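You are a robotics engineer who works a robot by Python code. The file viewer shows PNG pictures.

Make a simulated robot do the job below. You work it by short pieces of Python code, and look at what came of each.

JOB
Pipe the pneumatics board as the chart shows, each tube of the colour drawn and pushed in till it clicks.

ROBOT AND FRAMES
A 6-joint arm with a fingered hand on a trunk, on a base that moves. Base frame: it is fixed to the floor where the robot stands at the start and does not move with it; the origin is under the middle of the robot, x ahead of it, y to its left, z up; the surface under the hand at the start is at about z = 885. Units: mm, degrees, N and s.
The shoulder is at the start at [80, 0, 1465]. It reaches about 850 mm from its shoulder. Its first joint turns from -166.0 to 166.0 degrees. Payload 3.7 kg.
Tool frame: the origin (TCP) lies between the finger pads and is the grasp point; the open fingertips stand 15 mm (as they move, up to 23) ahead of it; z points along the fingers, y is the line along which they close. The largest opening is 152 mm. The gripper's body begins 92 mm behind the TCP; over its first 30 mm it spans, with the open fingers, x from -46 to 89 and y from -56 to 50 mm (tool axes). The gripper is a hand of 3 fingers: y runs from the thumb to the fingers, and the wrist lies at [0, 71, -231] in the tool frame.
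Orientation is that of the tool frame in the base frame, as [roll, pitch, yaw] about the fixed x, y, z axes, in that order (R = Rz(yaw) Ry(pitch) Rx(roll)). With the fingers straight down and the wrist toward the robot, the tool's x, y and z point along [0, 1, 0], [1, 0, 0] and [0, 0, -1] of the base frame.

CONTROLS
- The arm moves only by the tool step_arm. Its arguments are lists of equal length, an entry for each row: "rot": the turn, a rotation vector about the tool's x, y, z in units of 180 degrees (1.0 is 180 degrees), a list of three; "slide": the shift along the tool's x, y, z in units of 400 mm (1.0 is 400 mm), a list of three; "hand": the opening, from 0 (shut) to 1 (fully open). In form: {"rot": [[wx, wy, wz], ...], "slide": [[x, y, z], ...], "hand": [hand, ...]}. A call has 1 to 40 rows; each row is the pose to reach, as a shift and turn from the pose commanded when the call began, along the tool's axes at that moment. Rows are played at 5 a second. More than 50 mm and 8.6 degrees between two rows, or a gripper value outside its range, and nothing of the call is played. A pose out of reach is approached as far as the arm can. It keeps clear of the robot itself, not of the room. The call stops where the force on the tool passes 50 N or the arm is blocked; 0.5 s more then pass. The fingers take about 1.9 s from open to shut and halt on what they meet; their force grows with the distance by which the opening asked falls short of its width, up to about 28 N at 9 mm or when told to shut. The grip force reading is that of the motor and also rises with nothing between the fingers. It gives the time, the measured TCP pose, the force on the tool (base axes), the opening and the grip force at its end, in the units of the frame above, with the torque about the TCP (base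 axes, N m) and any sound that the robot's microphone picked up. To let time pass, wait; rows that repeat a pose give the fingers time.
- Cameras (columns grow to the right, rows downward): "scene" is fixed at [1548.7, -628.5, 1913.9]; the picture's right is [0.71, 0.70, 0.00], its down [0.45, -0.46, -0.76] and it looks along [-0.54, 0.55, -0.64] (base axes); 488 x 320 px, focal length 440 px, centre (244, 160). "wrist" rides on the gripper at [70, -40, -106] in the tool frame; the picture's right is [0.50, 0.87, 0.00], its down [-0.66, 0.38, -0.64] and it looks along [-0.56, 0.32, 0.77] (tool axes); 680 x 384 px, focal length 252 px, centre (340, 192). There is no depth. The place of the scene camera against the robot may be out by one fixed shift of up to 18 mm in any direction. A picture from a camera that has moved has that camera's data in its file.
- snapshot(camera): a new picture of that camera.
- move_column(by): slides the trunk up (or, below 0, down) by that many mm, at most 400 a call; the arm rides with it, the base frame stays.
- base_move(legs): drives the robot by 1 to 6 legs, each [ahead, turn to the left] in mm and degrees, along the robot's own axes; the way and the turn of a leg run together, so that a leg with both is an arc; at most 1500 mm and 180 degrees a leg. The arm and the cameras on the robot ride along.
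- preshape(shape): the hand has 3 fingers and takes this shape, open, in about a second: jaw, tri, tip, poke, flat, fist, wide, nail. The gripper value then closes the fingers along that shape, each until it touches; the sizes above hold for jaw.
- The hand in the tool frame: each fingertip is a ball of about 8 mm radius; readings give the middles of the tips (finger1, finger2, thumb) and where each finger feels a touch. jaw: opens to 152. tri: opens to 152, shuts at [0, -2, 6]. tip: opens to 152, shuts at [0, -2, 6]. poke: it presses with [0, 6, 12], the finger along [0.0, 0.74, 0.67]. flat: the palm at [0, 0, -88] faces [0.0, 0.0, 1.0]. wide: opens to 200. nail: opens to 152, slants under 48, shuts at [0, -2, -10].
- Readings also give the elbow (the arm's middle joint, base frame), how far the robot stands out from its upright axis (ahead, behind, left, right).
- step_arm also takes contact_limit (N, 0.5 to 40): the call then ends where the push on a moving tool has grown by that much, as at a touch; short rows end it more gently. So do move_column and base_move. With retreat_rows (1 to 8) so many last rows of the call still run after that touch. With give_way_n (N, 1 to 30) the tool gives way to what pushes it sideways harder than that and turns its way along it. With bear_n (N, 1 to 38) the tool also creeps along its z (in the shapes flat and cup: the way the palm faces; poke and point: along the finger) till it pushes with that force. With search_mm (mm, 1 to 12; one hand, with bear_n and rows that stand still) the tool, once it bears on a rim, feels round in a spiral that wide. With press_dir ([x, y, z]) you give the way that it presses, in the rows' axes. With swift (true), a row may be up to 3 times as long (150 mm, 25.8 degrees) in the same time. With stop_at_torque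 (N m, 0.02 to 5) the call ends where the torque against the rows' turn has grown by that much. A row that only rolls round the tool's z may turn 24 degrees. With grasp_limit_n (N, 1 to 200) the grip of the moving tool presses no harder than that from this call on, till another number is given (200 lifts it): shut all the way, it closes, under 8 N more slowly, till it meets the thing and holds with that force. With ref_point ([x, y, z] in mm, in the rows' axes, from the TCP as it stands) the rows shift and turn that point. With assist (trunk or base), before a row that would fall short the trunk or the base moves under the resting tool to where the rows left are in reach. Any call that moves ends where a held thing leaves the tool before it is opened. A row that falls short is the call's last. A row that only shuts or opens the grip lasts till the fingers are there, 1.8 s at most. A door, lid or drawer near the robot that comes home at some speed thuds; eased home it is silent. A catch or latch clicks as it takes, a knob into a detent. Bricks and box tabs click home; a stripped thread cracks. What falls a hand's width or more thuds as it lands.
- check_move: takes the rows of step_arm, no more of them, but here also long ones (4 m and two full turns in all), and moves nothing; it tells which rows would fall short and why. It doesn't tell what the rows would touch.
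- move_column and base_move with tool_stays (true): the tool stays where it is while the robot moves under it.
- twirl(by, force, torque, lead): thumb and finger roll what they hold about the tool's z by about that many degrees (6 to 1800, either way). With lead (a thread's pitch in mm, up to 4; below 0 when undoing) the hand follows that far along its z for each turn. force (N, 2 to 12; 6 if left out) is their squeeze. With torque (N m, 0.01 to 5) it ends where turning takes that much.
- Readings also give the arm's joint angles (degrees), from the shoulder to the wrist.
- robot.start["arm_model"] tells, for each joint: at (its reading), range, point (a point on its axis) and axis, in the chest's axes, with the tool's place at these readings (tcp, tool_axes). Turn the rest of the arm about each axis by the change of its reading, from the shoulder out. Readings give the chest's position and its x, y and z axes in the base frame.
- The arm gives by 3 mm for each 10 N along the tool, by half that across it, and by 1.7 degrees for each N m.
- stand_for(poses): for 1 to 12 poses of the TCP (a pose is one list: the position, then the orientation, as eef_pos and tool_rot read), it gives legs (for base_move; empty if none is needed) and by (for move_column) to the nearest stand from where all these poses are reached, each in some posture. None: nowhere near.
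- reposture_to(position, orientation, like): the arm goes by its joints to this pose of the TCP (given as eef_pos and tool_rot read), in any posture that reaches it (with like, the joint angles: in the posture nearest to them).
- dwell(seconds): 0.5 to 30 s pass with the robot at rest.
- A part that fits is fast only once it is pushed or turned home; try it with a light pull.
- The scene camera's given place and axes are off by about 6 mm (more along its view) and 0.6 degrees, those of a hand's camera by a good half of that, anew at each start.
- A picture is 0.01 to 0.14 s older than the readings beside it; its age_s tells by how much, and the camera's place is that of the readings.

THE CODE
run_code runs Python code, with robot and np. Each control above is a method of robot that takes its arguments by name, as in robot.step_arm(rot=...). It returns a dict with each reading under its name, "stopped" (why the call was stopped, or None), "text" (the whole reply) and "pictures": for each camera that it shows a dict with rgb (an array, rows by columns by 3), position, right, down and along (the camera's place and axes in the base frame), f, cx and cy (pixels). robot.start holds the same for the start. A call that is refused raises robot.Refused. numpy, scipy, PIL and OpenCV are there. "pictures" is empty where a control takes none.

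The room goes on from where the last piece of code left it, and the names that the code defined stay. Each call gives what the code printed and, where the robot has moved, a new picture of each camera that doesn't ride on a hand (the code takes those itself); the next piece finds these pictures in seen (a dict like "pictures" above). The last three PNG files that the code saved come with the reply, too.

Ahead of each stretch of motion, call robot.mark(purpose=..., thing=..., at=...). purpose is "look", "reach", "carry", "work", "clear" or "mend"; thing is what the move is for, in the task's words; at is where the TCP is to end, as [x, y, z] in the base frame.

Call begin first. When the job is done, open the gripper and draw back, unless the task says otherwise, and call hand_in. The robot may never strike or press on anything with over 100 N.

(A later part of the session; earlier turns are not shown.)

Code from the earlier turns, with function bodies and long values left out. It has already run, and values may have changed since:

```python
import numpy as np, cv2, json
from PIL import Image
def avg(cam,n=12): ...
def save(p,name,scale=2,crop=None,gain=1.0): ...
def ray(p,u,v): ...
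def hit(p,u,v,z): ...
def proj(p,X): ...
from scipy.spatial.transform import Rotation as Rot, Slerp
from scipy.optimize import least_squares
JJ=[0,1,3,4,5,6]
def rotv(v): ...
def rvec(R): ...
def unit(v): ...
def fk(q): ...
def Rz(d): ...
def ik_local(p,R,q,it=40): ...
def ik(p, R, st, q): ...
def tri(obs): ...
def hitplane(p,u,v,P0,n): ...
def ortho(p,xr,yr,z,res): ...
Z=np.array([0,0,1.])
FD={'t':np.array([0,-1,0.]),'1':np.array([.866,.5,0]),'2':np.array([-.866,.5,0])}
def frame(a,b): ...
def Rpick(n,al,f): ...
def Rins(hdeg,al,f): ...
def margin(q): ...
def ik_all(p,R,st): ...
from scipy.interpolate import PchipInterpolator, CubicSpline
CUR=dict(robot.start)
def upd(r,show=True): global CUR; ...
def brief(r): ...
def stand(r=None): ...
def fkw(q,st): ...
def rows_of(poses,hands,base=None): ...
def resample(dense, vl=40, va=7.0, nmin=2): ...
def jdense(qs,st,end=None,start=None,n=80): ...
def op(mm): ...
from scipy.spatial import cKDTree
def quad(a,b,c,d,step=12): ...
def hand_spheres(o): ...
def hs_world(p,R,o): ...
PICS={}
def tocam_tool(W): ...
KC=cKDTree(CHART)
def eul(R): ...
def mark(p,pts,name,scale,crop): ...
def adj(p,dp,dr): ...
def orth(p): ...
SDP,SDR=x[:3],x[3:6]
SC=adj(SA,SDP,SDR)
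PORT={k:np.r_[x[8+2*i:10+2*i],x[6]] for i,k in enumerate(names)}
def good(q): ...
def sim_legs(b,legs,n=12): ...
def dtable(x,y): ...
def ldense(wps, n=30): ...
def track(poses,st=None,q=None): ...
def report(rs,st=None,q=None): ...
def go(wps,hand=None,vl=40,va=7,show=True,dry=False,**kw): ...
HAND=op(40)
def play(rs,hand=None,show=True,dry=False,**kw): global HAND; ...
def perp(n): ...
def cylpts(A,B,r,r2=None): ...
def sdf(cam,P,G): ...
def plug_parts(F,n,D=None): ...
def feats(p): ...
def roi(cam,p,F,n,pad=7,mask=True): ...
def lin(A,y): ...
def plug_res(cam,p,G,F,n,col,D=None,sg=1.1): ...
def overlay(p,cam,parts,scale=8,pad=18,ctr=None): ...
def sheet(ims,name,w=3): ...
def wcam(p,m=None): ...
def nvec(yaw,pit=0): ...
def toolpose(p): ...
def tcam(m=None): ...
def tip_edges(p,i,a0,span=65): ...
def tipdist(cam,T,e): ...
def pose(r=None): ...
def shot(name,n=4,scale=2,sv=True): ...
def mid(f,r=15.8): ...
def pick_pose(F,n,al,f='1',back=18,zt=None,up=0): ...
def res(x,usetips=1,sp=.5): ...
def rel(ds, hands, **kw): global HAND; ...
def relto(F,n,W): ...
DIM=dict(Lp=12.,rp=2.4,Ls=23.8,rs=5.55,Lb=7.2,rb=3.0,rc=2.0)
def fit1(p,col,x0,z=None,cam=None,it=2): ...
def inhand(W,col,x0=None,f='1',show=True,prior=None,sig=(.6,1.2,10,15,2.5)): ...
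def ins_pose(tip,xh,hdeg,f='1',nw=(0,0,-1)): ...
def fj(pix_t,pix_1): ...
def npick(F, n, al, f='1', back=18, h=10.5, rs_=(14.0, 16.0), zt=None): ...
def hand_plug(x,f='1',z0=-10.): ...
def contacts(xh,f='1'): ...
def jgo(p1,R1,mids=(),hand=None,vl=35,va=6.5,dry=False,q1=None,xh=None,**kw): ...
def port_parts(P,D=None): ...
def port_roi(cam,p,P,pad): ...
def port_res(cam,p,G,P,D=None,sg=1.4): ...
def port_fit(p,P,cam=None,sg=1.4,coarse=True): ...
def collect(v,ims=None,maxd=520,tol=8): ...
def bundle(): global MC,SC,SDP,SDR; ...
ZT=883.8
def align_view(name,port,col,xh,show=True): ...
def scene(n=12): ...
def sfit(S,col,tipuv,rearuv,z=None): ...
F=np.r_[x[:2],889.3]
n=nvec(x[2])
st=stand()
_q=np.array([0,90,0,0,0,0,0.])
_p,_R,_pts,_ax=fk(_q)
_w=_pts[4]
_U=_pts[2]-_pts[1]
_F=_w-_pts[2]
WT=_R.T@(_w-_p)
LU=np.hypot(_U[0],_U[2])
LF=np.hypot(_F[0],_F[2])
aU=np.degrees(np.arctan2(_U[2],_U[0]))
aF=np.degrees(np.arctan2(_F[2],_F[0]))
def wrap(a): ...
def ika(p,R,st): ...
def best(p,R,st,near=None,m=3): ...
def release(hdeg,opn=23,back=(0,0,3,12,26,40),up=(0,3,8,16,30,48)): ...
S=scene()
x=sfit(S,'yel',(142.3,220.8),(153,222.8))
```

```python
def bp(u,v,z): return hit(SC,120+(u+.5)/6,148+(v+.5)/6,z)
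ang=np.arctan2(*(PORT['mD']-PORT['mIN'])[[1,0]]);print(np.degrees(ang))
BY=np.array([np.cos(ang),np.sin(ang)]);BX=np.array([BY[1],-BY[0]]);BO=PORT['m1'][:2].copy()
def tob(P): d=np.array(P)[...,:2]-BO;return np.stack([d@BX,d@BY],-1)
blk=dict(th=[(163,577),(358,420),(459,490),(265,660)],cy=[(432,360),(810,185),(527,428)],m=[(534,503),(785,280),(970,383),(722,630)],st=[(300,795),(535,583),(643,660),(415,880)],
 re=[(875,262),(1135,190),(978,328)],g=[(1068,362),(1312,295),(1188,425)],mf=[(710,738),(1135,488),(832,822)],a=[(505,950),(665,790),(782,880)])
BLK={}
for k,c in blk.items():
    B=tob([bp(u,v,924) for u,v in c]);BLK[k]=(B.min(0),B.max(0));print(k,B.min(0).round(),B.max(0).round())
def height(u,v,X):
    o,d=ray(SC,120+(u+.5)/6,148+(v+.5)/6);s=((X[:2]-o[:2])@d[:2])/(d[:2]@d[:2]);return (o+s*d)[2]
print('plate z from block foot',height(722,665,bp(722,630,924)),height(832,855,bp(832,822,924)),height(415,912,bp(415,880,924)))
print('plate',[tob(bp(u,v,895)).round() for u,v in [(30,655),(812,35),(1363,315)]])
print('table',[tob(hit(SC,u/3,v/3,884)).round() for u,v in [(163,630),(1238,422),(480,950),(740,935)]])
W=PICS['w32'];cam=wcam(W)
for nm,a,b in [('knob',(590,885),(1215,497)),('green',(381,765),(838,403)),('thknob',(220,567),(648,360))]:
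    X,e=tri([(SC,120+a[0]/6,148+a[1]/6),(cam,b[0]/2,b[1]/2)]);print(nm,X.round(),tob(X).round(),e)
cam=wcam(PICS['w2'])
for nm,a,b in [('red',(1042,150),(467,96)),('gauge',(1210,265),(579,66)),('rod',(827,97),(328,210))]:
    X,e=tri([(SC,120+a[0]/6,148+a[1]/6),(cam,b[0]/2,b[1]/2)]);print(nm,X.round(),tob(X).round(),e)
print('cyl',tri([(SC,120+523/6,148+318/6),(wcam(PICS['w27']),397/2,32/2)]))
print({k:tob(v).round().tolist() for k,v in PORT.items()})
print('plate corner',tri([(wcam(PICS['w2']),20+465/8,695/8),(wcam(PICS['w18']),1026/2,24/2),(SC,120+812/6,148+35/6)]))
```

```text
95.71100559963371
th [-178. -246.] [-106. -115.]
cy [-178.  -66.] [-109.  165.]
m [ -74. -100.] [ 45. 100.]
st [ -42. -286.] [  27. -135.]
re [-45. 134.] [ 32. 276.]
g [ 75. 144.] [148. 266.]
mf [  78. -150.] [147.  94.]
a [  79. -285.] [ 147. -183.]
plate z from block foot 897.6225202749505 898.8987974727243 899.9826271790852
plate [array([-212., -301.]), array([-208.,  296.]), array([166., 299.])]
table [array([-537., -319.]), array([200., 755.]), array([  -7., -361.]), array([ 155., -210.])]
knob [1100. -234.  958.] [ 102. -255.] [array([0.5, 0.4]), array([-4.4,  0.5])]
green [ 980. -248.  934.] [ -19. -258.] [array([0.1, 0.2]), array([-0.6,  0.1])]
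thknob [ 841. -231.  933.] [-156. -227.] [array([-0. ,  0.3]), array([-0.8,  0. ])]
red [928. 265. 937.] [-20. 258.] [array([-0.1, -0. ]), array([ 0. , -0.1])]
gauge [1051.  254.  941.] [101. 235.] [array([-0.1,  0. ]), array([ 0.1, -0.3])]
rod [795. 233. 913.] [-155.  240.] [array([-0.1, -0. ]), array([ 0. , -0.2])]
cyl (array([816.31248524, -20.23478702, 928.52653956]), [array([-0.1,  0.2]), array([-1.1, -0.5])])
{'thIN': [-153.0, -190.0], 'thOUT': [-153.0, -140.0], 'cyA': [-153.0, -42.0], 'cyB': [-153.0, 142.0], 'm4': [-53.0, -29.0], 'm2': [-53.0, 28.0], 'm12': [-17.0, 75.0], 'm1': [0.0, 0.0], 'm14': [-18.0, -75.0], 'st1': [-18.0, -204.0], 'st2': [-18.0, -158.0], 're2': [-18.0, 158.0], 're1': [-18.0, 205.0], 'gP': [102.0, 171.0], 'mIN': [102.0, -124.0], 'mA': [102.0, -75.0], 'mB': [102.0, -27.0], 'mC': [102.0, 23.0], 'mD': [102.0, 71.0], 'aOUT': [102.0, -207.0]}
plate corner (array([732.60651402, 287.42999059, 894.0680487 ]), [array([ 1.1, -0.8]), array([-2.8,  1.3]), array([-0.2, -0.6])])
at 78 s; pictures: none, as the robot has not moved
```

```python
from scipy.optimize import minimize
BOX=[((-537,-320,0),(200,755,884)),((-210,-300,0),(168,300,896))]
for k,(lo,hi) in dict(th=((-178,-247),(-106,-115)),cy=((-178,-66),(-108,165)),m=((-76,-100),(47,100)),st=((-43,-286),(28,-134)),re=((-45,134),(30,283)),g=((76,144),(148,270)),mf=((78,-150),(148,96)),a=((78,-286),(148,-182))).items():
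    BOX.append((lo+(0,),hi+(924,)))
BOX+=[((-166,-18,0),(-140,122,942)),((-166,165,0),(-142,250,926))]
BOX=np.array(BOX,float)
CYL0=[(102,-255,19,962),(-19,-258,17,938),(-155,-227,8,938),(-19,258,17,940),(101,235,24,943)]
PLUGGED={'st2'};CORDS={}
def cyls(skip=()):
    c=list(CYL0)
    for k,P in PORT.items():
        if k in skip: continue
        a,b=tob(P);c.append((a,b,8.5,942.2))
        if k in PLUGGED: c+=[(a,b,5.6,966.5),(a,b,3,974)]
    return np.array(c)
def hand_spheres(o):
    r=o/2+8;S=[]
    for d in FD.values():
        J=np.array([[r,-10,7.5],[r+22,-17,9.5],[r*.6+49.5,-46,11],[40,-92,12]])
        for i,m in ((0,2),(1,3),(2,4)):
            for s in np.arange(m)/m: j=J[i]*(1-s)+J[i+1]*s;S.append(np.r_[d*j[0]+Z*j[1],j[2]])
    S+=[[0,0,-118,48],[0,22,-165,42],[0,48,-203,44],[0,71,-231,50],[72,-41,-110,21],[50,-29,-122,16]]
    return np.array(S)
def arm_spheres(pts):
    S=[np.r_[pts[1]+(pts[2]-pts[1])*s,58] for s in (.5,.75,1)]+[np.r_[pts[2]+(pts[4]-pts[2])*s,46] for s in (.25,.5,.75)]
    return np.array(S)
def clear_hard(X,r,C):
    Bq=np.c_[tob(X),X[:,2]]
    d=np.maximum(BOX[None,:,0]-Bq[:,None],Bq[:,None]-BOX[None,:,1]);db=np.linalg.norm(np.maximum(d,0),axis=2)+np.minimum(d.max(2),0)
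    dr=np.linalg.norm(Bq[:,None,:2]-C[None,:,:2],axis=2)-C[:,2];dz=Bq[:,None,2]-C[:,3];dc=np.hypot(np.maximum(dr,0),np.maximum(dz,0))+np.minimum(np.maximum(dr,dz),0)
    return np.minimum(np.minimum(db.min(1),dc.min(1)),KC.query(X)[0])-r
def cordpts(skip=()):
    c=[v for k,v in CORDS.items() if k not in skip];return np.vstack(c) if c else np.array([[0,0,0.]])
def body(p,R,o,q=None,st=None,xh=None):
    X,r=hs_world(p,R,o)
    if q is not None:
        A=arm_spheres(fkw(q,st)[2]);X=np.r_[X,A[:,:3]];r=np.r_[r,A[:,3]]
    if xh is not None:
        Fh,nh=hand_plug(xh);X=np.r_[X,[p+R@(Fh+nh*10),p+R@(Fh-nh*3)]];r=np.r_[r,3,6]
    return X,r
def spline_pts(P,n=40):
    P=np.array(P,float);d=np.r_[0,np.cumsum(np.linalg.norm(np.diff(P,axis=0),axis=1))];return CubicSpline(d,P)(np.linspace(0,d[-1],n))
def bez(q0,m1,m2,q1,s): s=s[:,None];return q0*(1-s)**3+3*m1*s*(1-s)**2+3*m2*s*s*(1-s)+q1*s**3
def plan(p1,R1,o=22,xh=None,mh=25,mc=20,skip=(),q1=None,zmin=None,vl=40,va=7,st=None,q0=None,start=None,verbose=True):
    st=st or stand();q0=np.array(CUR['joint angles'] if q0 is None else q0,float)
    if q1 is None: q1=best(p1,R1,st,q0)
    C=cyls();KD=cKDTree(cordpts(skip));ss=np.linspace(0,1,22);HS=hand_spheres(o)
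    def ev(q):
        p,R,pts=fkw(q,st);A=arm_spheres(pts);X=np.r_[HS[:,:3]@R.T+p,A[:,:3]];r=np.r_[HS[:,3],A[:,3]]
        if xh is not None: Fh,nh=hand_plug(xh);X=np.r_[X,[p+R@(Fh+nh*10)]];r=np.r_[r,3]
        return p,clear_hard(X,r,C),KD.query(X)[0]-r
    e0,e1=ev(q0),ev(q1)
    def mk(x):
        a=np.zeros(7);b=np.zeros(7);a[JJ]=x[:6];b[JJ]=x[6:];return bez(q0,q0+(q1-q0)/3+a,q0+(q1-q0)*2/3+b,q1,ss)
    def res(x):
        Q=mk(x);o_=[x*.12]
        for s,q in zip(ss[1:-1],Q[1:-1]):
            p,h,c=ev(q)
            th=np.minimum(mh,np.minimum(e0[1]+120*s,e1[1]+120*(1-s)));tc=np.minimum(mc,np.minimum(e0[2]+100*s,e1[2]+100*(1-s)))
            o_.append([np.linalg.norm(np.maximum(th-h,0))*1.5,np.linalg.norm(np.maximum(tc-c,0))*.7,max(0,6-margin(q))*3,max(0,26-q[3])*3,max(0,18+q[5])*2,0 if zmin is None else max(0,zmin(s)-p[2])*.3])
        return np.concatenate(o_)
    bestso=None
    for x0 in (np.zeros(12),np.r_[0,14,8,0,0,0,0,14,8,0,0,0.],np.r_[0,5,35,0,0,0,0,5,35,0,0,0.]):
        so=least_squares(res,x0,diff_step=None,x_scale=10,max_nfev=14)
        if bestso is None or so.cost<bestso.cost: bestso=so
        if so.cost<3: break
    x=bestso.x;a=np.zeros(7);b=np.zeros(7);a[JJ]=x[:6];b[JJ]=x[6:]
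    s2=np.linspace(0,1,90);Q=bez(q0,q0+(q1-q0)/3+a,q0+(q1-q0)*2/3+b,q1,s2);D=[fkw(q,st)[:2] for q in Q]
    p0,R0=start or pose();e0_=(p0-D[0][0],rvec(R0@D[0][1].T));e1_=(p1-D[-1][0],rvec(R1@D[-1][1].T))
    D=[(p+e0_[0]*(1-s)+e1_[0]*s,rotv(e0_[1]*(1-s)+e1_[1]*s)@R) for (p,R),s in zip(D,s2)]
    rs=resample(D,vl,va)
    if verbose:
        E=[ev(q) for q in Q[::8]]
        print('cost',round(bestso.cost,1),'q1',q1.round(),'rows',len(rs));print(' z',[int(e[0][2]) for e in E]);print(' hard',[int(e[1].min()) for e in E]);print(' cord',[int(e[2].min()) for e in E])
    return rs
def play(rs,hand=None,show=True,dry=False,**kw):
    global HAND
    ok=report(rs)
    if dry: return rs
    assert ok,'path not ok'
    h=HAND if hand is None else hand;base=pose();r=None
    for i in range(0,len(rs),40):
        part=rs[i:i+40];r=upd(robot.step_arm(**rows_of(part,[h]*len(part),base),**kw),show);base=part[-1]
        if r['stopped']: break
    HAND=h
    return r
CORDS['Y1']=spline_pts([[971,-149,974],[962,-149,1015],[925,-148,1035],[870,-145,1005],[815,-140,945],[770,-147,900],[742,-161,890]])
mark(S,proj(S,CORDS['Y1']),'a.png',6,(120,180,260,280))
F=np.r_[x[:2],889.3];n=nvec(x[2])
pg,Rg=npick(F,n,55,rs_=(14,14),back=19)
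for up in (0,20,45): print(up,best(pg+[0,0,up],Rg,stand()),clear_hard(*body(pg+[0,0,up],Rg,22),cyls()).round()[[0,2,5,9,11,14,18,20,23,27,31]])
```

```text
0 [  -2.54841782   41.83752808    0.           28.535174     -9.73436406
 -104.79471168  -74.0977394 ] [ 1. -1.  3. 18. 34. 68.  1. -1. 15. 24. 57.]
20 None [21. 16. 11. 38. 54. 88. 21. 19. 35. 38. 74.]
45 None [ 46.  36.  27.  63.  79. 113.  46.  44.  60.  58.  96.]
at 78 s; pictures: a.png
```

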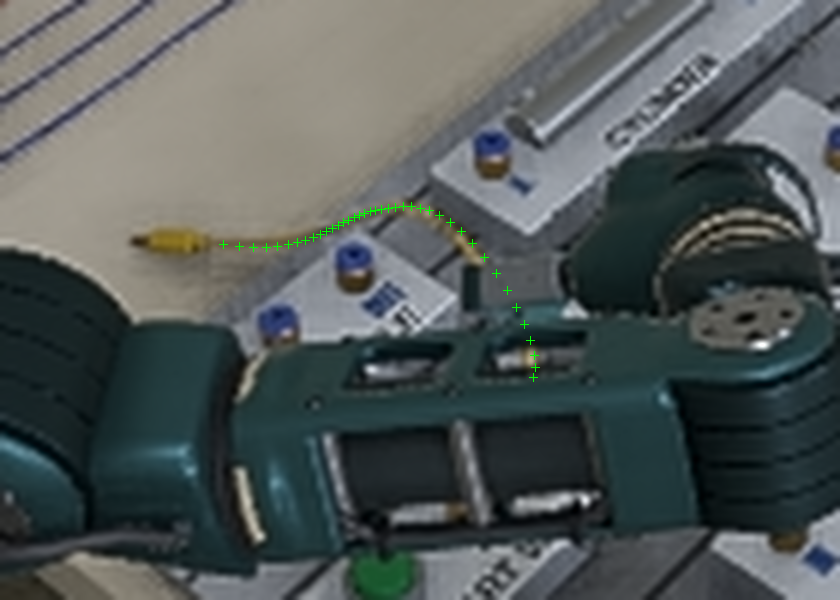

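```python
for zc in (1451,1460):
  for al in (55,60,66,72):
    p_,R_=npick(F,n,al,rs_=(14,14),back=19)
    print(zc,al,[[(q[[3,5]].round().tolist()) for q in ika(p_+[0,0,up],R_,st[:3]+(zc,)) if q[5]<0] for up in (0,10,18,30,50)])
```

```text
1451 55 [[[29.0, -105.0]], [[35.0, -109.0]], [[40.0, -112.0]], [[45.0, -116.0]], [[52.0, -122.0]]]
1451 60 [[[41.0, -110.0]], [[46.0, -113.0]], [[49.0, -115.0]], [[53.0, -118.0]], [[58.0, -123.0]]]
1451 66 [[[50.0, -112.0]], [[54.0, -115.0]], [[56.0, -117.0]], [[60.0, -120.0]], [[65.0, -124.0]]]
1451 72 [[[57.0, -114.0]], [[60.0, -116.0]], [[62.0, -118.0]], [[65.0, -121.0]], [[70.0, -125.0]]]
1460 55 [[], [[29.0, -105.0]], [[35.0, -109.0]], [[41.0, -113.0]], [[49.0, -119.0]]]
1460 60 [[[37.0, -107.0]], [[42.0, -110.0]], [[45.0, -113.0]], [[50.0, -116.0]], [[56.0, -121.0]]]
1460 66 [[[47.0, -110.0]], [[51.0, -113.0]], [[53.0, -115.0]], [[57.0, -118.0]], [[62.0, -122.0]]]
1460 72 [[[54.0, -112.0]], [[57.0, -114.0]], [[59.0, -116.0]], [[63.0, -119.0]], [[68.0, -123.0]]]
at 78 s; pictures: none, as the robot has not moved
```

```python
def roll_about(p,R,P,ax,deg): M=rotv(unit(ax)*np.radians(deg));return P+M@(p-P),M@R
for al in (42,46,50):
  for ro in (0,-10,10):
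    p_,R_=roll_about(*npick(F,n,al,rs_=(14,14),back=19),F,n,ro)
    print(al,ro,[[(q[[3,5]].round().tolist()) for q in ika(p_+[0,0,up],R_,stand()) if q[5]<0] for up in (18,35,50)])
p1,R1=npick(F,n,47,rs_=(14,14),back=19);p1=p1+[0,0,36]
rs=plan(p1,R1);report(rs)
```

```text
42 0 [[], [], []]
42 -10 [[[28.0, -104.0]], [[39.0, -111.0]], [[46.0, -116.0]]]
42 10 [[], [], []]
46 0 [[], [[19.0, -106.0]], [[33.0, -115.0]]]
46 -10 [[[42.0, -109.0]], [[48.0, -114.0]], [[53.0, -118.0]]]
46 10 [[], [], []]
50 0 [[[24.0, -106.0]], [[36.0, -114.0]], [[43.0, -119.0]]]
50 -10 [[[50.0, -111.0]], [[56.0, -116.0]], [[60.0, -120.0]]]
50 10 [[], [], []]
cost 3.0 q1 [   0.   45.    0.   27.   -6. -110.  -80.] rows 37
 z [1059, 1018, 992, 978, 973, 974, 977, 977, 971, 958, 943, 929]
 hard [91, 56, 31, 27, 29, 30, 31, 26, 27, 34, 30, 16]
 cord [68, 35, 20, 23, 41, 53, 63, 70, 61, 43, 21, 24]
rows 37 err 0.0 margin 5.0 J4min 27.0 |J6|min 101.0 dq 7 elbow z 1189 chart 193 qend [   0.   45.    0.   27.   -6. -110.  -80.]
at 78 s; pictures: none, as the robot has not moved
```

```python
p1,R1=roll_about(*npick(F,n,47,rs_=(14,14),back=19),F,n,-3);p1=p1+[0,0,32]
rs=plan(p1,R1,mh=50,mc=40);report(rs)
print([p.round().astype(int).tolist() for p,R in rs[::4]])
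print(robot.check_move(**rows_of(rs[:40],[op(22)]*len(rs[:40])))['text'])
```

```text
cost 15.5 q1 [   1.   41.    0.   35.   -5. -112.  -81.] rows 40
 z [1059, 1031, 1024, 1037, 1062, 1093, 1118, 1125, 1106, 1060, 994, 930]
 hard [91, 69, 66, 93, 110, 141, 157, 162, 130, 125, 81, 18]
 cord [68, 46, 47, 78, 129, 169, 198, 213, 214, 176, 98, 21]
rows 40 err 0.0 margin 3.0 J4min 35.0 |J6|min 100.0 dq 6 elbow z 1190 chart 124 qend [   1.   41.    0.   35.   -5. -112.  -81.]
[[1009, -148, 1052], [1008, -106, 1025], [997, -46, 1029], [965, 19, 1052], [911, 76, 1086], [838, 112, 1115], [760, 117, 1125], [695, 85, 1098], [670, 9, 1032], [695, -112, 952]]
would fall short: row 28, 29, 30, 31, 32, 33, 34, 35, 36, 37, 38, 39, 40 (row 28: the arm is stretched; short by 14.0 mm and 269.0 degrees; another posture of the arm reaches the last pose; with assist the robot looks for a place from which the rows are in reach)
fingertips at the last pose, as now bent (base frame): [[714.0, -187.0, 946.0], [718.0, -159.0, 927.0], [741.0, -184.0, 925.0]]
at 78 s; pictures: scene
```

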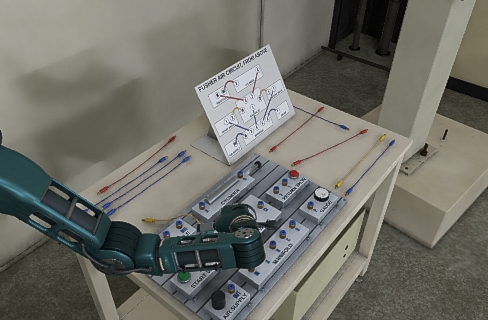

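```python
def rows_of(poses,hands,base=None):
    p0,R0=base or pose();rot=[];prev=np.zeros(3)
    for p,R in poses:
        v=rvec(R0.T@R);t=np.linalg.norm(v)
        if t>1e-6:
            v2=v*(t-2*np.pi)/t
            if np.linalg.norm(v2-prev)<np.linalg.norm(v-prev): v=v2
        prev=v;rot.append((v/np.pi).tolist())
    return dict(rot=rot,slide=[(R0.T@(p-p0)/400).tolist() for p,R in poses],hand=[float(np.clip(h,0,1)) for h in hands])
rs=plan(p1,R1,mh=38,mc=28,va=7.3);report(rs)
print([p.round().astype(int).tolist() for p,R in rs[::4]])
try: print(robot.check_move(**rows_of(rs[:40],[op(22)]*len(rs[:40])))['text'])
except robot.Refused as e: print(e)
```

```text
cost 10.7 q1 [   1.   41.    0.   35.   -5. -112.  -81.] rows 38
 z [1059, 1029, 1018, 1023, 1041, 1063, 1081, 1084, 1068, 1030, 978, 928]
 hard [91, 67, 59, 82, 91, 113, 122, 120, 114, 92, 63, 16]
 cord [68, 45, 43, 68, 110, 141, 163, 177, 175, 140, 74, 21]
rows 38 err 0.0 margin 3.0 J4min 35.0 |J6|min 100.0 dq 7 elbow z 1190 chart 140 qend [   1.   41.    0.   35.   -5. -112.  -81.]
[[1009, -148, 1052], [1009, -106, 1021], [998, -48, 1020], [966, 16, 1038], [911, 69, 1064], [838, 98, 1083], [762, 93, 1080], [705, 46, 1043], [690, -48, 981], [716, -170, 927]]
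every row is in reach
fingertips at the last pose, as now bent (base frame): [[714.0, -187.0, 946.0], [718.0, -159.0, 927.0], [741.0, -184.0, 925.0]]
at 78 s; pictures: scene
```

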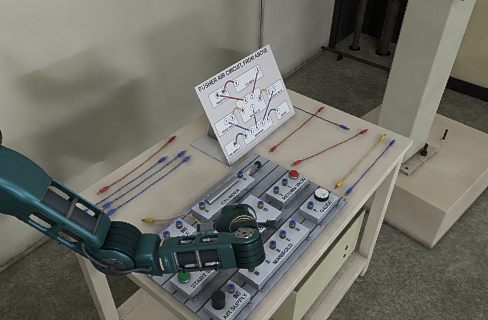

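```python
robot.mark(purpose='reach',thing='free end of the yellow tube',at=pg.tolist())
r=play(rs,op(22))
W=shot('w33',8)
def fit5(W,col,F,n,S=None,zsig=4,psig=15):
    # plug pose with height and pitch free; hand picture, plus the scene picture if given
    x=np.r_[F,np.degrees(np.arctan2(n[1],n[0])),np.degrees(np.arcsin(n[2]))];pr=x.copy();cam=wcam(W)
    for sg,pad in ((3,12),(1.55,7)):
        G=roi(cam,W,x[:3],nvec(x[3],x[4]),pad);G2=None if S is None else roi(S,S,x[:3],nvec(x[3],x[4]),3)
        def rs_(x):
            o=[plug_res(cam,W,G,x[:3],nvec(x[3],x[4]),col,sg=sg)/.25,[(x[2]-pr[2])/zsig,(x[4]-pr[4])/psig]]
            if G2 is not None and len(G2)>20:o.append(plug_res(S,S,G2,x[:3],nvec(x[3],x[4]),col,sg=.6)/.3)
            return np.concatenate(o)
        x=least_squares(rs_,x,x_scale=[1,1,1,3,3]).x
    return x
x=fit1(W,'yel',x);print(x);print(fit5(W,'yel',np.r_[x[:2],889.3],nvec(x[2])))
sheet([overlay(W,wcam(W),plug_parts(np.r_[x[:2],889.3],nvec(x[2])))],'a.png')
```

```text
rows 38 err 0.0 margin 3.0 J4min 35.0 |J6|min 100.0 dq 7 elbow z 1190 chart 140 qend [   1.   41.    0.   35.   -5. -112.  -81.]
t 86.3 p [719.6, -179.9, 925.4] rot [151.9, -34.1, -98.1] F [0.1, 0.2, -0.6] op 22.4 gf 0.0 stop None
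   q [0.8, 40.2, 0.0, 37.0, -5.3, -112.8, -81.8] base [828.2, -629.4, 95.1] zc 1451.0 tips [[16.4, 10.1, -10.0], [-17.5, 10.6, -9.7], [0.4, -19.4, -9.8]] {"joints allow a turn about the tool's z of": [10.0, -100.0], 'stops so far': 1}
[ 715.49960429 -184.326125   -141.54956269]
[ 713.20390437 -184.21187337  886.44038073 -148.1725019   -12.11394135]
at 86 s; pictures: scene, w33.png, a.png
```

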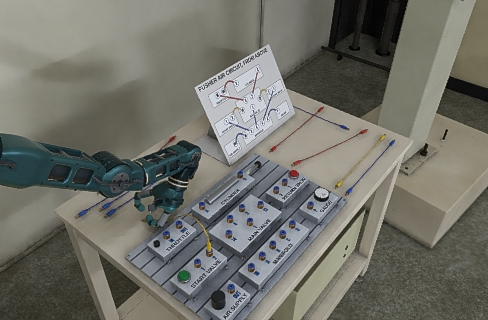

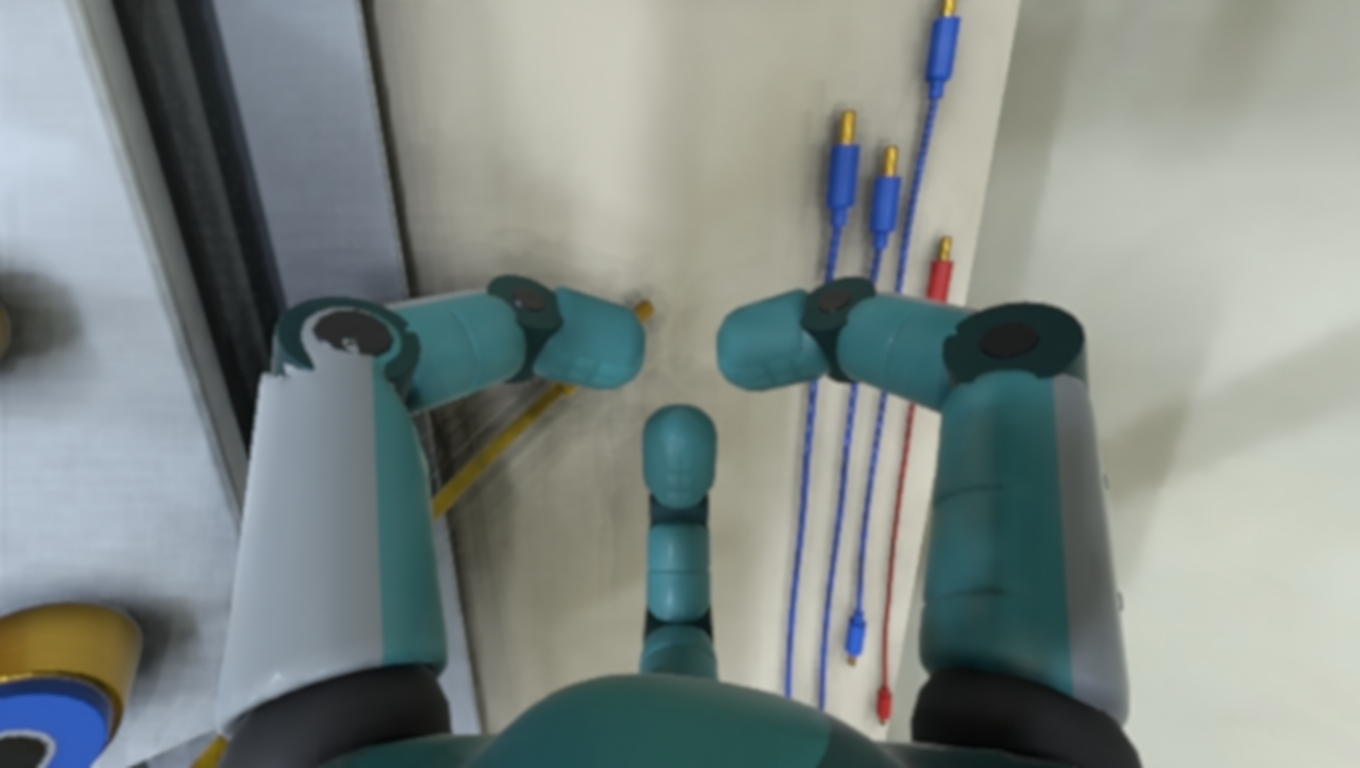

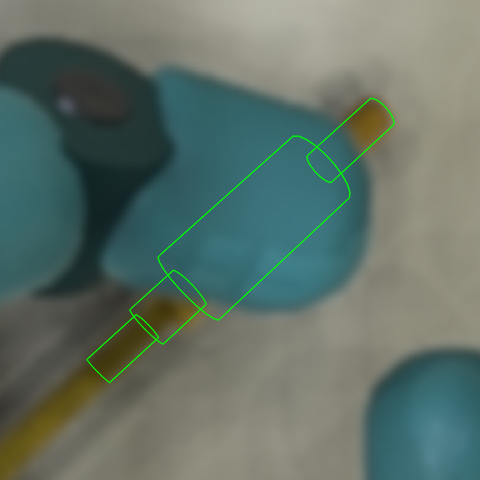

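```python
x5=fit5(W,'yel',np.r_[x[:2],889.3],nvec(x[2]),S,zsig=1.5);print(x5)
F=np.r_[x5[:2],889.3];n=nvec(x5[3])
p1,R1=npick(F,n,54,rs_=(14,14),back=19);print(best(p1+[0,0,14],R1,stand()))
r=go([(p1+[0,0,14],R1)],vl=12,va=4)
W=shot('w34',8,sv=False)
x=fit1(W,'yel',[F[0],F[1],x5[3]]);print(x);x5=fit5(W,'yel',np.r_[x[:2],889.3],nvec(x[2]),S,zsig=1.5);print(x5)
F=x5[:3];n=nvec(*x5[3:]);relto(F,nvec(x5[3]),W)
sheet([overlay(W,wcam(W),plug_parts(F,n)),overlay(S,S,plug_parts(F,n),pad=3)],'a.png')
```

```text
[ 714.99117216 -184.76769794  889.29286776 -149.51008149  -14.3546723 ]
None
rows 6 err 2.1 margin 0.0 J4min 38.0 |J6|min 113.0 dq 3 elbow z 1193 chart 249 qend [   0.   35.    0.   44.   -5. -115.  -68.]
Traceback (most recent call last):
  File "code69", line 5, in <module>
    r=go([(p1+[0,0,14],R1)],vl=12,va=4)
  File "code18", line 26, in go
    return play(rs,hand,show,dry,**kw)
  File "code63", line 81, in play
    assert ok,'path not ok'
           ^^
AssertionError: path not ok
at 86 s; pictures: none, as the robot has not moved
```

```python
F=x5[:3].copy();n=nvec(x5[3])
for al in (42,44,46,48,50):
    p_,R_=npick(F,n,al,rs_=(14,14),back=18.5,h=12)
    print(al,[[(q[[3,5]].round().tolist()) for q in ika(p_+[0,0,up],R_,stand()) if q[5]<0] for up in (-2,5,14,25)],clear_hard(*body(p_,R_,22),cyls()).round()[[0,2,5,18,20,23,27,31]])
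```

```text
42 [[], [], [], []] [ 2. -3. -5.  2. -3.  7. -4. 45.]
44 [[], [], [], [[28.0, -111.0]]] [ 3. -3. -3.  3. -3.  9. -1. 48.]
46 [[], [], [[26.0, -108.0]], [[34.0, -114.0]]] [ 3. -2. -2.  3. -2. 10.  2. 52.]
48 [[], [[25.0, -106.0]], [[33.0, -111.0]], [[39.0, -116.0]]] [ 3. -2. -0.  3. -2. 12.  6. 55.]
50 [[[26.0, -106.0]], [[32.0, -109.0]], [[38.0, -113.0]], [[43.0, -117.0]]] [ 3. -1.  1.  3. -1. 13.  9. 58.]
at 86 s; pictures: none, as the robot has not moved
```

```python
p1,R1=npick(F,n,50,rs_=(14,14),back=18.5,h=12)
r=go([(p1+[0,0,11],R1)],vl=12,va=4)
W=shot('w34',8,sv=False)
x5=fit5(W,'yel',x5[:3],nvec(*x5[3:]),S,zsig=1.);print(x5)
F=x5[:3].copy();n=nvec(x5[3]);relto(F,n,W)
sheet([overlay(W,wcam(W),plug_parts(F,nvec(*x5[3:]))),overlay(S,S,plug_parts(F,nvec(*x5[3:])),pad=3)],'a.png')
```

```text
rows 5 err 0.0 margin 2.0 J4min 36.0 |J6|min 112.0 dq 3 elbow z 1206 chart 249 qend [   2.   39.    0.   36.   -2. -112.  -70.]
t 87.7 p [720.3, -180.1, 904.9] rot [157.3, -33.6, -112.5] F [-0.5, -1.2, 0.0] op 22.4 gf 0.1 stop None
   q [1.8, 38.6, 0.0, 36.4, -2.4, -112.3, -69.8] base [828.2, -629.4, 95.1] zc 1451.0 tips [[16.4, 10.1, -10.0], [-17.5, 10.6, -9.7], [0.4, -19.4, -9.8]] {"joints allow a turn about the tool's z of": [10.0, -110.0], 'stops so far': 1}
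[ 713.82447867 -183.90815802  888.71346379 -149.1431414   -14.80380327]
tips (along,left,up) [[1.4, -0.5, 35.2], [-20.9, -17.7, 16.4], [-20.3, 17.2, 16.8]]
at 88 s; pictures: scene, a.png
```

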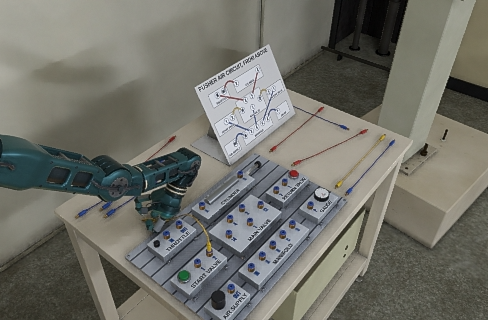

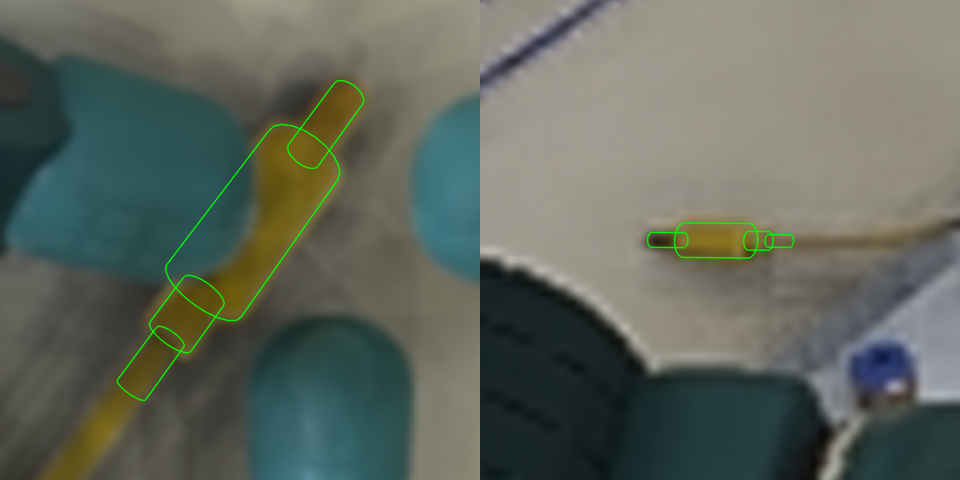

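```python
p1,R1=npick(F,n,50,rs_=(14,14),back=17.5,h=12)
r=play([(p1+[0,0,z],R1) for z in (7,4,2,0,-2,-4,-6)],contact_limit=5)
W=shot('w35',4,sv=False);relto(F,n,W)
r=rel([[0,0,-1.5],[0,0,-3],[0,0,-3],[0,0,-3]],[op(22),0,0,0],grasp_limit_n=6)
W=shot('w36',8,sv=False);relto(F,n,W)
xh=inhand(W,'yel',prior=[0,-2,18,38,0],sig=(.6,2,10,15,2.5));contacts(xh)
```

```text
rows 7 err 0.0 margin 5.0 J4min 19.0 |J6|min 101.0 dq 4 elbow z 1211 chart 250 qend [   2.   45.    0.   19.   -2. -101.  -69.]
t 89.0 p [718.9, -181.1, 897.4] rot [157.3, -34.0, -112.6] F [0.1, 0.6, 0.8] op 22.0 gf 0.1 stop stopped in row 4: the force on the tool changed by as much as was asked; the commanded pose now lies on the row's line, as far along as the tool got
   q [1.7, 40.4, 0.0, 30.9, -2.2, -109.0, -69.5] base [828.2, -629.4, 95.1] zc 1451.0 tips [[16.4, 10.1, -10.0], [-17.5, 10.6, -9.7], [0.4, -19.4, -9.8]] {'touch': [None, None, [-5.5, -57.3, -27.9]], "joints allow a turn about the tool's z of": [0.0, -110.0], 'stops so far': 1, 'stopped in row 4': "the force on the tool changed by as much as was asked; the commanded pose now lies on the row's line, as far along as the tool got"}
tips (along,left,up) [[2.5, -0.1, 29.6], [-19.7, -17.2, 10.6], [-19.1, 17.7, 11.1]]
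touch [None, None, [-49.0, 47.8, 9.5]]
t 90.3 p [718.1, -180.7, 896.2] rot [157.6, -34.1, -112.6] F [-1.1, -0.5, 3.0] op 9.5 gf 5.4 stop None
   q [1.6, 41.3, 0.0, 28.5, -2.2, -107.5, -69.3] base [828.2, -629.4, 95.1] zc 1451.4 tips [[5.8, 3.1, -10.6], [-12.7, 8.5, -9.7], [-0.2, -14.2, -9.8]] {'mean force': [-1.45, -0.36, 3.64], 'touch': [None, [-11.3, 1.4, -5.0], [-6.2, -55.5, -29.2]], "joints allow a turn about the tool's z of": [0.0, -110.0], 'stops so far': 1}
tips (along,left,up) [[-7.6, 0.3, 19.3], [-17.3, -13.5, 10.0], [-17.6, 12.4, 9.8]]
touch [None, [-16.0, -6.7, 4.9], [-49.6, 45.4, 8.1]]
in hand [-0.1 -3.4 17.7 36.8  1.6] sd [0.5 0.7 0.3 1.1 0.8] tip [ 6.6  4.7 15.8]
 tips(along,lat,up) [[-10.1, -0.3, 14.6], [-17.0, 13.8, 3.4], [-18.1, -12.1, 3.0]] touch [None, [-14.8, 6.9, -1.3], [-50.0, -44.0, -6.1]]
at 90 s; pictures: scene, a.png
```

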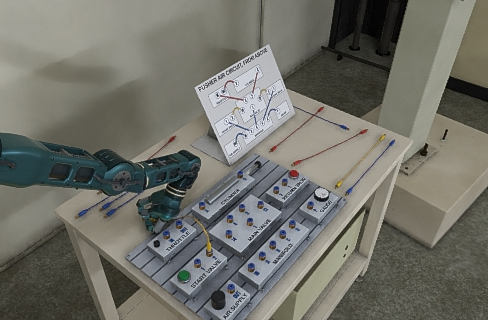

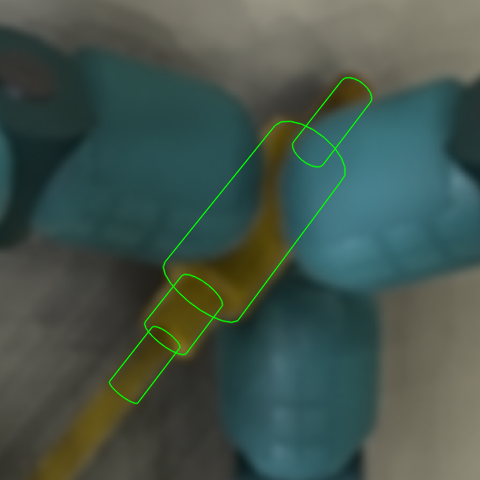

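```python
robot.mark(purpose='carry',thing='free end of the yellow tube',at=(PORT['m14']+[0,0,6]).tolist())
r=rel([[0,0,3],[0,0,7],[0,0,12],[0,0,16],[0,0,18]],[0]*5,grasp_limit_n=14)
W=shot('w37',8,sv=False)
xh=inhand(W,'yel',xh,prior=[0,-2,18,38,0],sig=(.6,2,10,15,2.5));contacts(xh)
def ins_opts(port,xh,st=None,hs=range(0,360,15),skipc=()):
    st=st or stand();KD=cKDTree(cordpts(skipc));C=cyls(skip=(port,))
    for h in hs:
        p_,R_=ins_pose(PORT[port]-[0,0,13],xh,h);q=best(p_,R_,st);q2=best(p_+[0,0,50],R_,st)
        if q is None or q2 is None: continue
        X,r_=body(p_,R_,12,q,st);X2,r2=body(p_+[0,0,4],R_,22,q,st);ch=clear_hard(X,r_,C);c2=clear_hard(X2,r2,C)
        ks_=[i for i in range(len(X)) if i not in range(9,15)]
        print(h,q.round().astype(int).tolist(),'hard',ch.min().round(),ch.argmin(),'open',c2.min().round(),'other',ch[ks_].min().round(),'cord',(KD.query(X)[0]-r_).min().round())
ins_opts('m14',xh,skipc=('Y1',))
```

```text
t 91.8 p [719.5, -180.2, 912.9] rot [157.1, -34.1, -112.4] F [0.0, 0.1, -0.4] op 8.1 gf 9.8 stop None
   q [1.8, 37.7, 0.0, 39.7, -2.2, -115.1, -70.0] base [828.2, -629.4, 95.1] zc 1451.4 tips [[4.0, 3.0, -12.7], [-12.9, 6.8, -9.7], [-0.2, -14.2, -9.8]] {'touch': [[-2.0, -1.4, -5.6], [-10.6, 1.0, -3.8], [-5.1, -9.2, -1.8]], "joints allow a turn about the tool's z of": [10.0, -110.0], 'stops so far': 1}
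in hand [ 0.3 -4.6 18.2 37.5  0.8] sd [0.5 0.7 0.3 1.  0.8] tip [ 6.3  4.5 16.8]
 tips(along,lat,up) [[-13.0, 0.2, 15.8], [-18.3, 12.0, 3.8], [-18.4, -12.5, 4.3]] touch [[-11.9, -0.6, 5.6], [-14.2, 5.8, -0.5], [-13.0, -5.8, -2.0]]
30 [0, 28, 0, 56, -65, -99, -45] hard 5.0 11 open 6.0 other 26.0 cord 1298.0
45 [2, 19, 0, 72, -66, -86, -58] hard 6.0 11 open 7.0 other 25.0 cord 1308.0
60 [6, 11, 0, 83, -63, -71, -69] hard 9.0 11 open 11.0 other 27.0 cord 1321.0
75 [12, 6, 0, 90, -54, -53, -83] hard 9.0 14 open 10.0 other 11.0 cord 1333.0
90 [20, 4, 0, 93, -35, -37, -107] hard -10.0 15 open -11.0 other -10.0 cord 1338.0
105 [28, 5, 0, 92, 2, -30, -148] hard -1.0 15 open -1.0 other -1.0 cord 1339.0
120 [35, 9, 0, 86, -143, 37, -6] hard 10.0 12 open 10.0 other 20.0 cord 1342.0
135 [40, 16, 0, 77, 55, -49, 151] hard 7.0 11 open 9.0 other 26.0 cord 1346.0
150 [42, 24, 0, 63, 64, -62, 135] hard 5.0 11 open 6.0 other 28.0 cord 1351.0
165 [43, 37, 0, 40, 69, -72, 118] hard 5.0 11 open 6.0 other 27.0 cord 1355.0
at 92 s; pictures: scene, a.png
```

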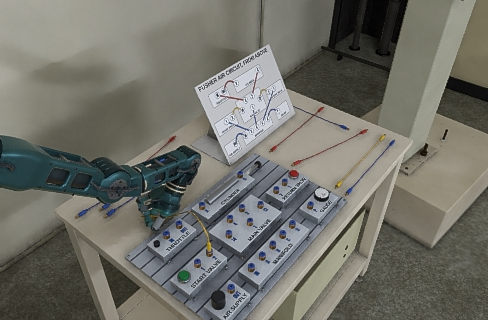

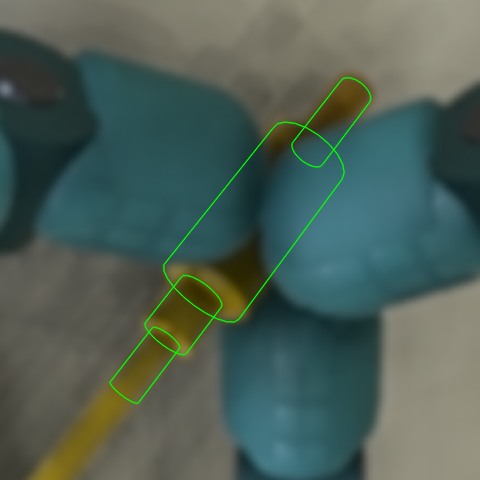

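```python
HH=32
p1,R1=ins_pose(PORT['m14']+[0,0,22],xh,HH)
rs=plan(p1,R1,o=10,xh=xh,skip=('Y1',),mh=35,vl=30,va=6);report(rs)
Fh,nh=hand_plug(xh);print([(p.round().astype(int).tolist(),(R@nh).round(1).tolist()) for p,R in rs[::2]])
```

```text
cost 18.4 q1 [   0.   26.    0.   68.  -66. -101.  -55.] rows 20
 z [913, 932, 960, 986, 1005, 1016, 1019, 1016, 1010, 1002, 993, 983]
 hard [15, 28, 45, 57, 66, 70, 59, 57, 60, 41, 36, 22]
 cord [1161, 1155, 1170, 1196, 1225, 1253, 1279, 1299, 1313, 1321, 1326, 1325]
rows 20 err 0.0 margin 2.0 J4min 39.0 |J6|min 95.0 dq 5 elbow z 1160 chart 132 qend [   0.   26.    0.   68.  -66. -101.  -55.]
[([716, -168, 913], [-0.8, -0.5, -0.2]), ([707, -115, 924], [-0.8, -0.5, -0.4]), ([701, -62, 945], [-0.8, -0.4, -0.5]), ([703, -12, 972], [-0.7, -0.3, -0.6]), ([727, 28, 1002], [-0.7, -0.2, -0.7]), ([778, 41, 1017], [-0.6, -0.1, -0.8]), ([833, 28, 1017], [-0.5, -0.0, -0.9]), ([884, 2, 1011], [-0.3, 0.0, -0.9]), ([928, -32, 1000], [-0.2, 0.0, -1.0]), ([957, -65, 985], [-0.0, 0.0, -1.0])]
at 92 s; pictures: none, as the robot has not moved
```

```python
def plan(p1,R1,o=22,xh=None,mh=30,mc=22,skip=(),q1=None,zmin=None,vl=40,va=7,st=None,q0=None,start=None,verbose=True,tether=None,wl=.04,tl=270):
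    st=st or stand();q0=np.array(CUR['joint angles'] if q0 is None else q0,float)
    if q1 is None: q1=best(p1,R1,st,q0)
    C=cyls();KD=cKDTree(cordpts(skip));ss=np.linspace(0,1,22);HS=hand_spheres(o)
    if xh is not None: Fh,nh=hand_plug(xh)
    def ev(q):
        p,R,pts=fkw(q,st);A=arm_spheres(pts);X=np.r_[HS[:,:3]@R.T+p,A[:,:3]];r=np.r_[HS[:,3],A[:,3]]
        if xh is not None: X=np.r_[X,[p+R@(Fh+nh*10)]];r=np.r_[r,3]
        td=0 if tether is None else np.linalg.norm(p+R@(Fh-nh*31)-PORT[tether]-31*Z)
        return p,clear_hard(X,r,C),KD.query(X)[0]-r,td
    e0,e1=ev(q0),ev(q1);m0,m1=margin(q0),margin(q1)
    def mk(x,s):
        a=np.zeros(7);b=np.zeros(7);a[JJ]=x[:6];b[JJ]=x[6:];return bez(q0,q0+(q1-q0)/3+a,q0+(q1-q0)*2/3+b,q1,s)
    def res(x):
        Q=mk(x,ss);o_=[x*.05];P=[e0[0]]
        for s,q in zip(ss[1:-1],Q[1:-1]):
            p,h,c,td=ev(q);P.append(p)
            th=np.minimum(mh,np.minimum(e0[1]+120*s,e1[1]+120*(1-s)));tc=np.minimum(mc,np.minimum(e0[2]+100*s,e1[2]+100*(1-s)))
            o_.append([np.linalg.norm(np.maximum(th-h,0))*1.5,np.linalg.norm(np.maximum(tc-c,0))*.7,max(0,min(5,m0+15*s,m1+15*(1-s))-margin(q))*4,max(0,min(26,q0[3],q1[3])-q[3])*3,max(0,18+q[5])*2,
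               0 if zmin is None else max(0,zmin(s)-p[2])*.3,max(0,td-max(tl,e0[3],e1[3]))])
        o_.append(np.diff(P+[e1[0]],axis=0).ravel()*wl)
        return np.concatenate(o_)
    bs=None
    for x0 in (np.zeros(12),np.r_[0,14,8,0,0,0,0,14,8,0,0,0.],np.r_[0,5,35,0,0,0,0,5,35,0,0,0.]):
        so=least_squares(res,x0,x_scale=10,max_nfev=25)
        if bs is None or so.cost<bs.cost: bs=so
    s2=np.linspace(0,1,89);Q=mk(bs.x,s2);D=[fkw(q,st)[:2] for q in Q]
    p0,R0=start or pose();e0_=(p0-D[0][0],rvec(R0@D[0][1].T));e1_=(p1-D[-1][0],rvec(R1@D[-1][1].T))
    D=[(p+e0_[0]*(1-s)+e1_[0]*s,rotv(e0_[1]*(1-s)+e1_[1]*s)@R) for (p,R),s in zip(D,s2)]
    rs=resample(D,vl,va)
    if verbose:
        E=[ev(q) for q in Q[::11]]
        print('cost',round(bs.cost,1),'q1',q1.round(),'rows',len(rs));print(' p',[e[0].round().astype(int).tolist() for e in E]);E=[ev(q) for q in Q[::8]]
        print(' hard',[int(e[1].min()) for e in E],'cord',[int(e[2].min()) for e in E],'tether',int(max(e[3] for e in E)))
    return rs
for zc in (1451,1478):
    st=stand()[:3]+(zc,);p0,R0=pose()
    rs=plan(p1,R1,o=10,xh=xh,skip=('Y1',),mh=30,vl=30,va=6,tether='st2',st=st,start=(p0+Z*(zc-stand()[3]),R0));report(rs,st)
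```

```text
cost 6.5 q1 [   0.   26.    0.   68.  -66. -101.  -55.] rows 16
 p [[720, -182, 913], [713, -129, 935], [723, -86, 955], [751, -52, 972], [793, -30, 985], [842, -22, 994], [891, -28, 997], [932, -45, 994], [960, -69, 982]]
 hard [15, 26, 38, 48, 42, 40, 28, 34, 48, 34, 34, 20] cord [1160, 1162, 1171, 1186, 1207, 1232, 1260, 1284, 1303, 1315, 1323, 1325] tether 243
rows 16 err 0.0 margin 1.0 J4min 39.0 |J6|min 101.0 dq 5 elbow z 1159 chart 189 qend [   0.   26.    0.   68.  -66. -101.  -55.]
cost 5.0 q1 [  0.  27.   0.  61. -66. -98. -49.] rows 16
 p [[720, -182, 940], [739, -131, 954], [764, -89, 969], [793, -58, 982], [827, -38, 993], [863, -29, 998], [898, -32, 999], [931, -46, 994], [960, -69, 982]]
 hard [30, 30, 35, 50, 41, 30, 35, 45, 45, 35, 35, 20] cord [1182, 1191, 1205, 1222, 1242, 1263, 1284, 1298, 1309, 1316, 1321, 1325] tether 232
rows 16 err 0.0 margin 1.0 J4min 39.0 |J6|min 98.0 dq 5 elbow z 1188 chart 219 qend [  0.  27.   0.  61. -66. -98. -49.]
at 92 s; pictures: none, as the robot has not moved
```

```python
rs=plan(p1,R1,o=10,xh=xh,skip=('Y1',),mh=30,vl=30,va=6,tether='st2',verbose=False)
r=play(rs,grasp_limit_n=18)
def align_view(name,port,col,xh,show=True,full=False):
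    W=shot(name,8,sv=False);cam=wcam(W)
    xh=inhand(W,col,xh,prior=[0,-2,xh[2],xh[3],0],sig=(.6,2,10,15,2.5),show=False);contacts(xh)
    X,fr,rr=port_fit(W,PORT[port],cam,sg=1.55)
    Fh,nh=hand_plug(xh);Fw=W['tp']+W['tR']@Fh;nw=W['tR']@nh;tip=Fw+nw*DIM['Lp']
    if X is None: X=PORT[port]
    print(' port',X.round(1),round(fr,2),round(rr,2),'map',PORT[port].round(1),'tip-port',(tip-X).round(1),'n',nw.round(3))
    if show:
        im=overlay(W,cam,list(port_parts(X))+list(plug_parts(Fw,nw)),pad=6)
        if full: im=np.hstack([im,cv2.resize(W['rgb'],(850,480),interpolation=cv2.INTER_CUBIC)])
        Image.fromarray(im).save('a.png')
    return W,xh,X
W,xh,X=align_view('w38','m14','yel',xh,full=True)
S=scene();save(S,'b.png',6,(140,170,290,300))
```

```text
rows 16 err 0.0 margin 1.0 J4min 39.0 |J6|min 101.0 dq 5 elbow z 1160 chart 188 qend [   0.   26.    0.   68.  -66. -101.  -55.]
t 95.6 p [959.9, -68.4, 985.7] rot [-158.3, 31.4, -110.3] F [-0.1, -0.1, 0.6] op 7.6 gf 12.6 stop None
   q [0.5, 25.6, 0.0, 69.3, -66.7, -100.4, -56.0] base [828.2, -629.4, 95.1] zc 1451.3 tips [[2.7, 1.9, -12.1], [-12.4, 8.1, -10.4], [-0.2, -14.2, -9.8]] {'touch': [[-2.4, 0.0, -4.5], [-11.8, 0.9, -3.3], [-5.5, -9.3, -3.0]], "joints allow a turn about the tool's z of": [40.0, -100.0], 'stops so far': 1}
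in hand [ 0.4 -3.6 18.4 30.6  0.5] sd [0.5 0.7 0.4 0.9 0.7] tip [ 4.3  3.2 18. ]
 tips(along,lat,up) [[-14.9, -0.1, 13.6], [-18.5, 12.8, 4.1], [-18.4, -12.6, 3.3]] touch [[-11.1, 0.8, 5.1], [-14.0, 6.3, -2.2], [-13.6, -5.7, -2.0]]
 port [960.7 -66.  942.2] 1.0 0.13 map [962.9 -66.3 942.2] tip-port [ 5.2  1.5 24.4] n [ 0.104  0.063 -0.993]
at 96 s; pictures: scene, a.png, b.png
```

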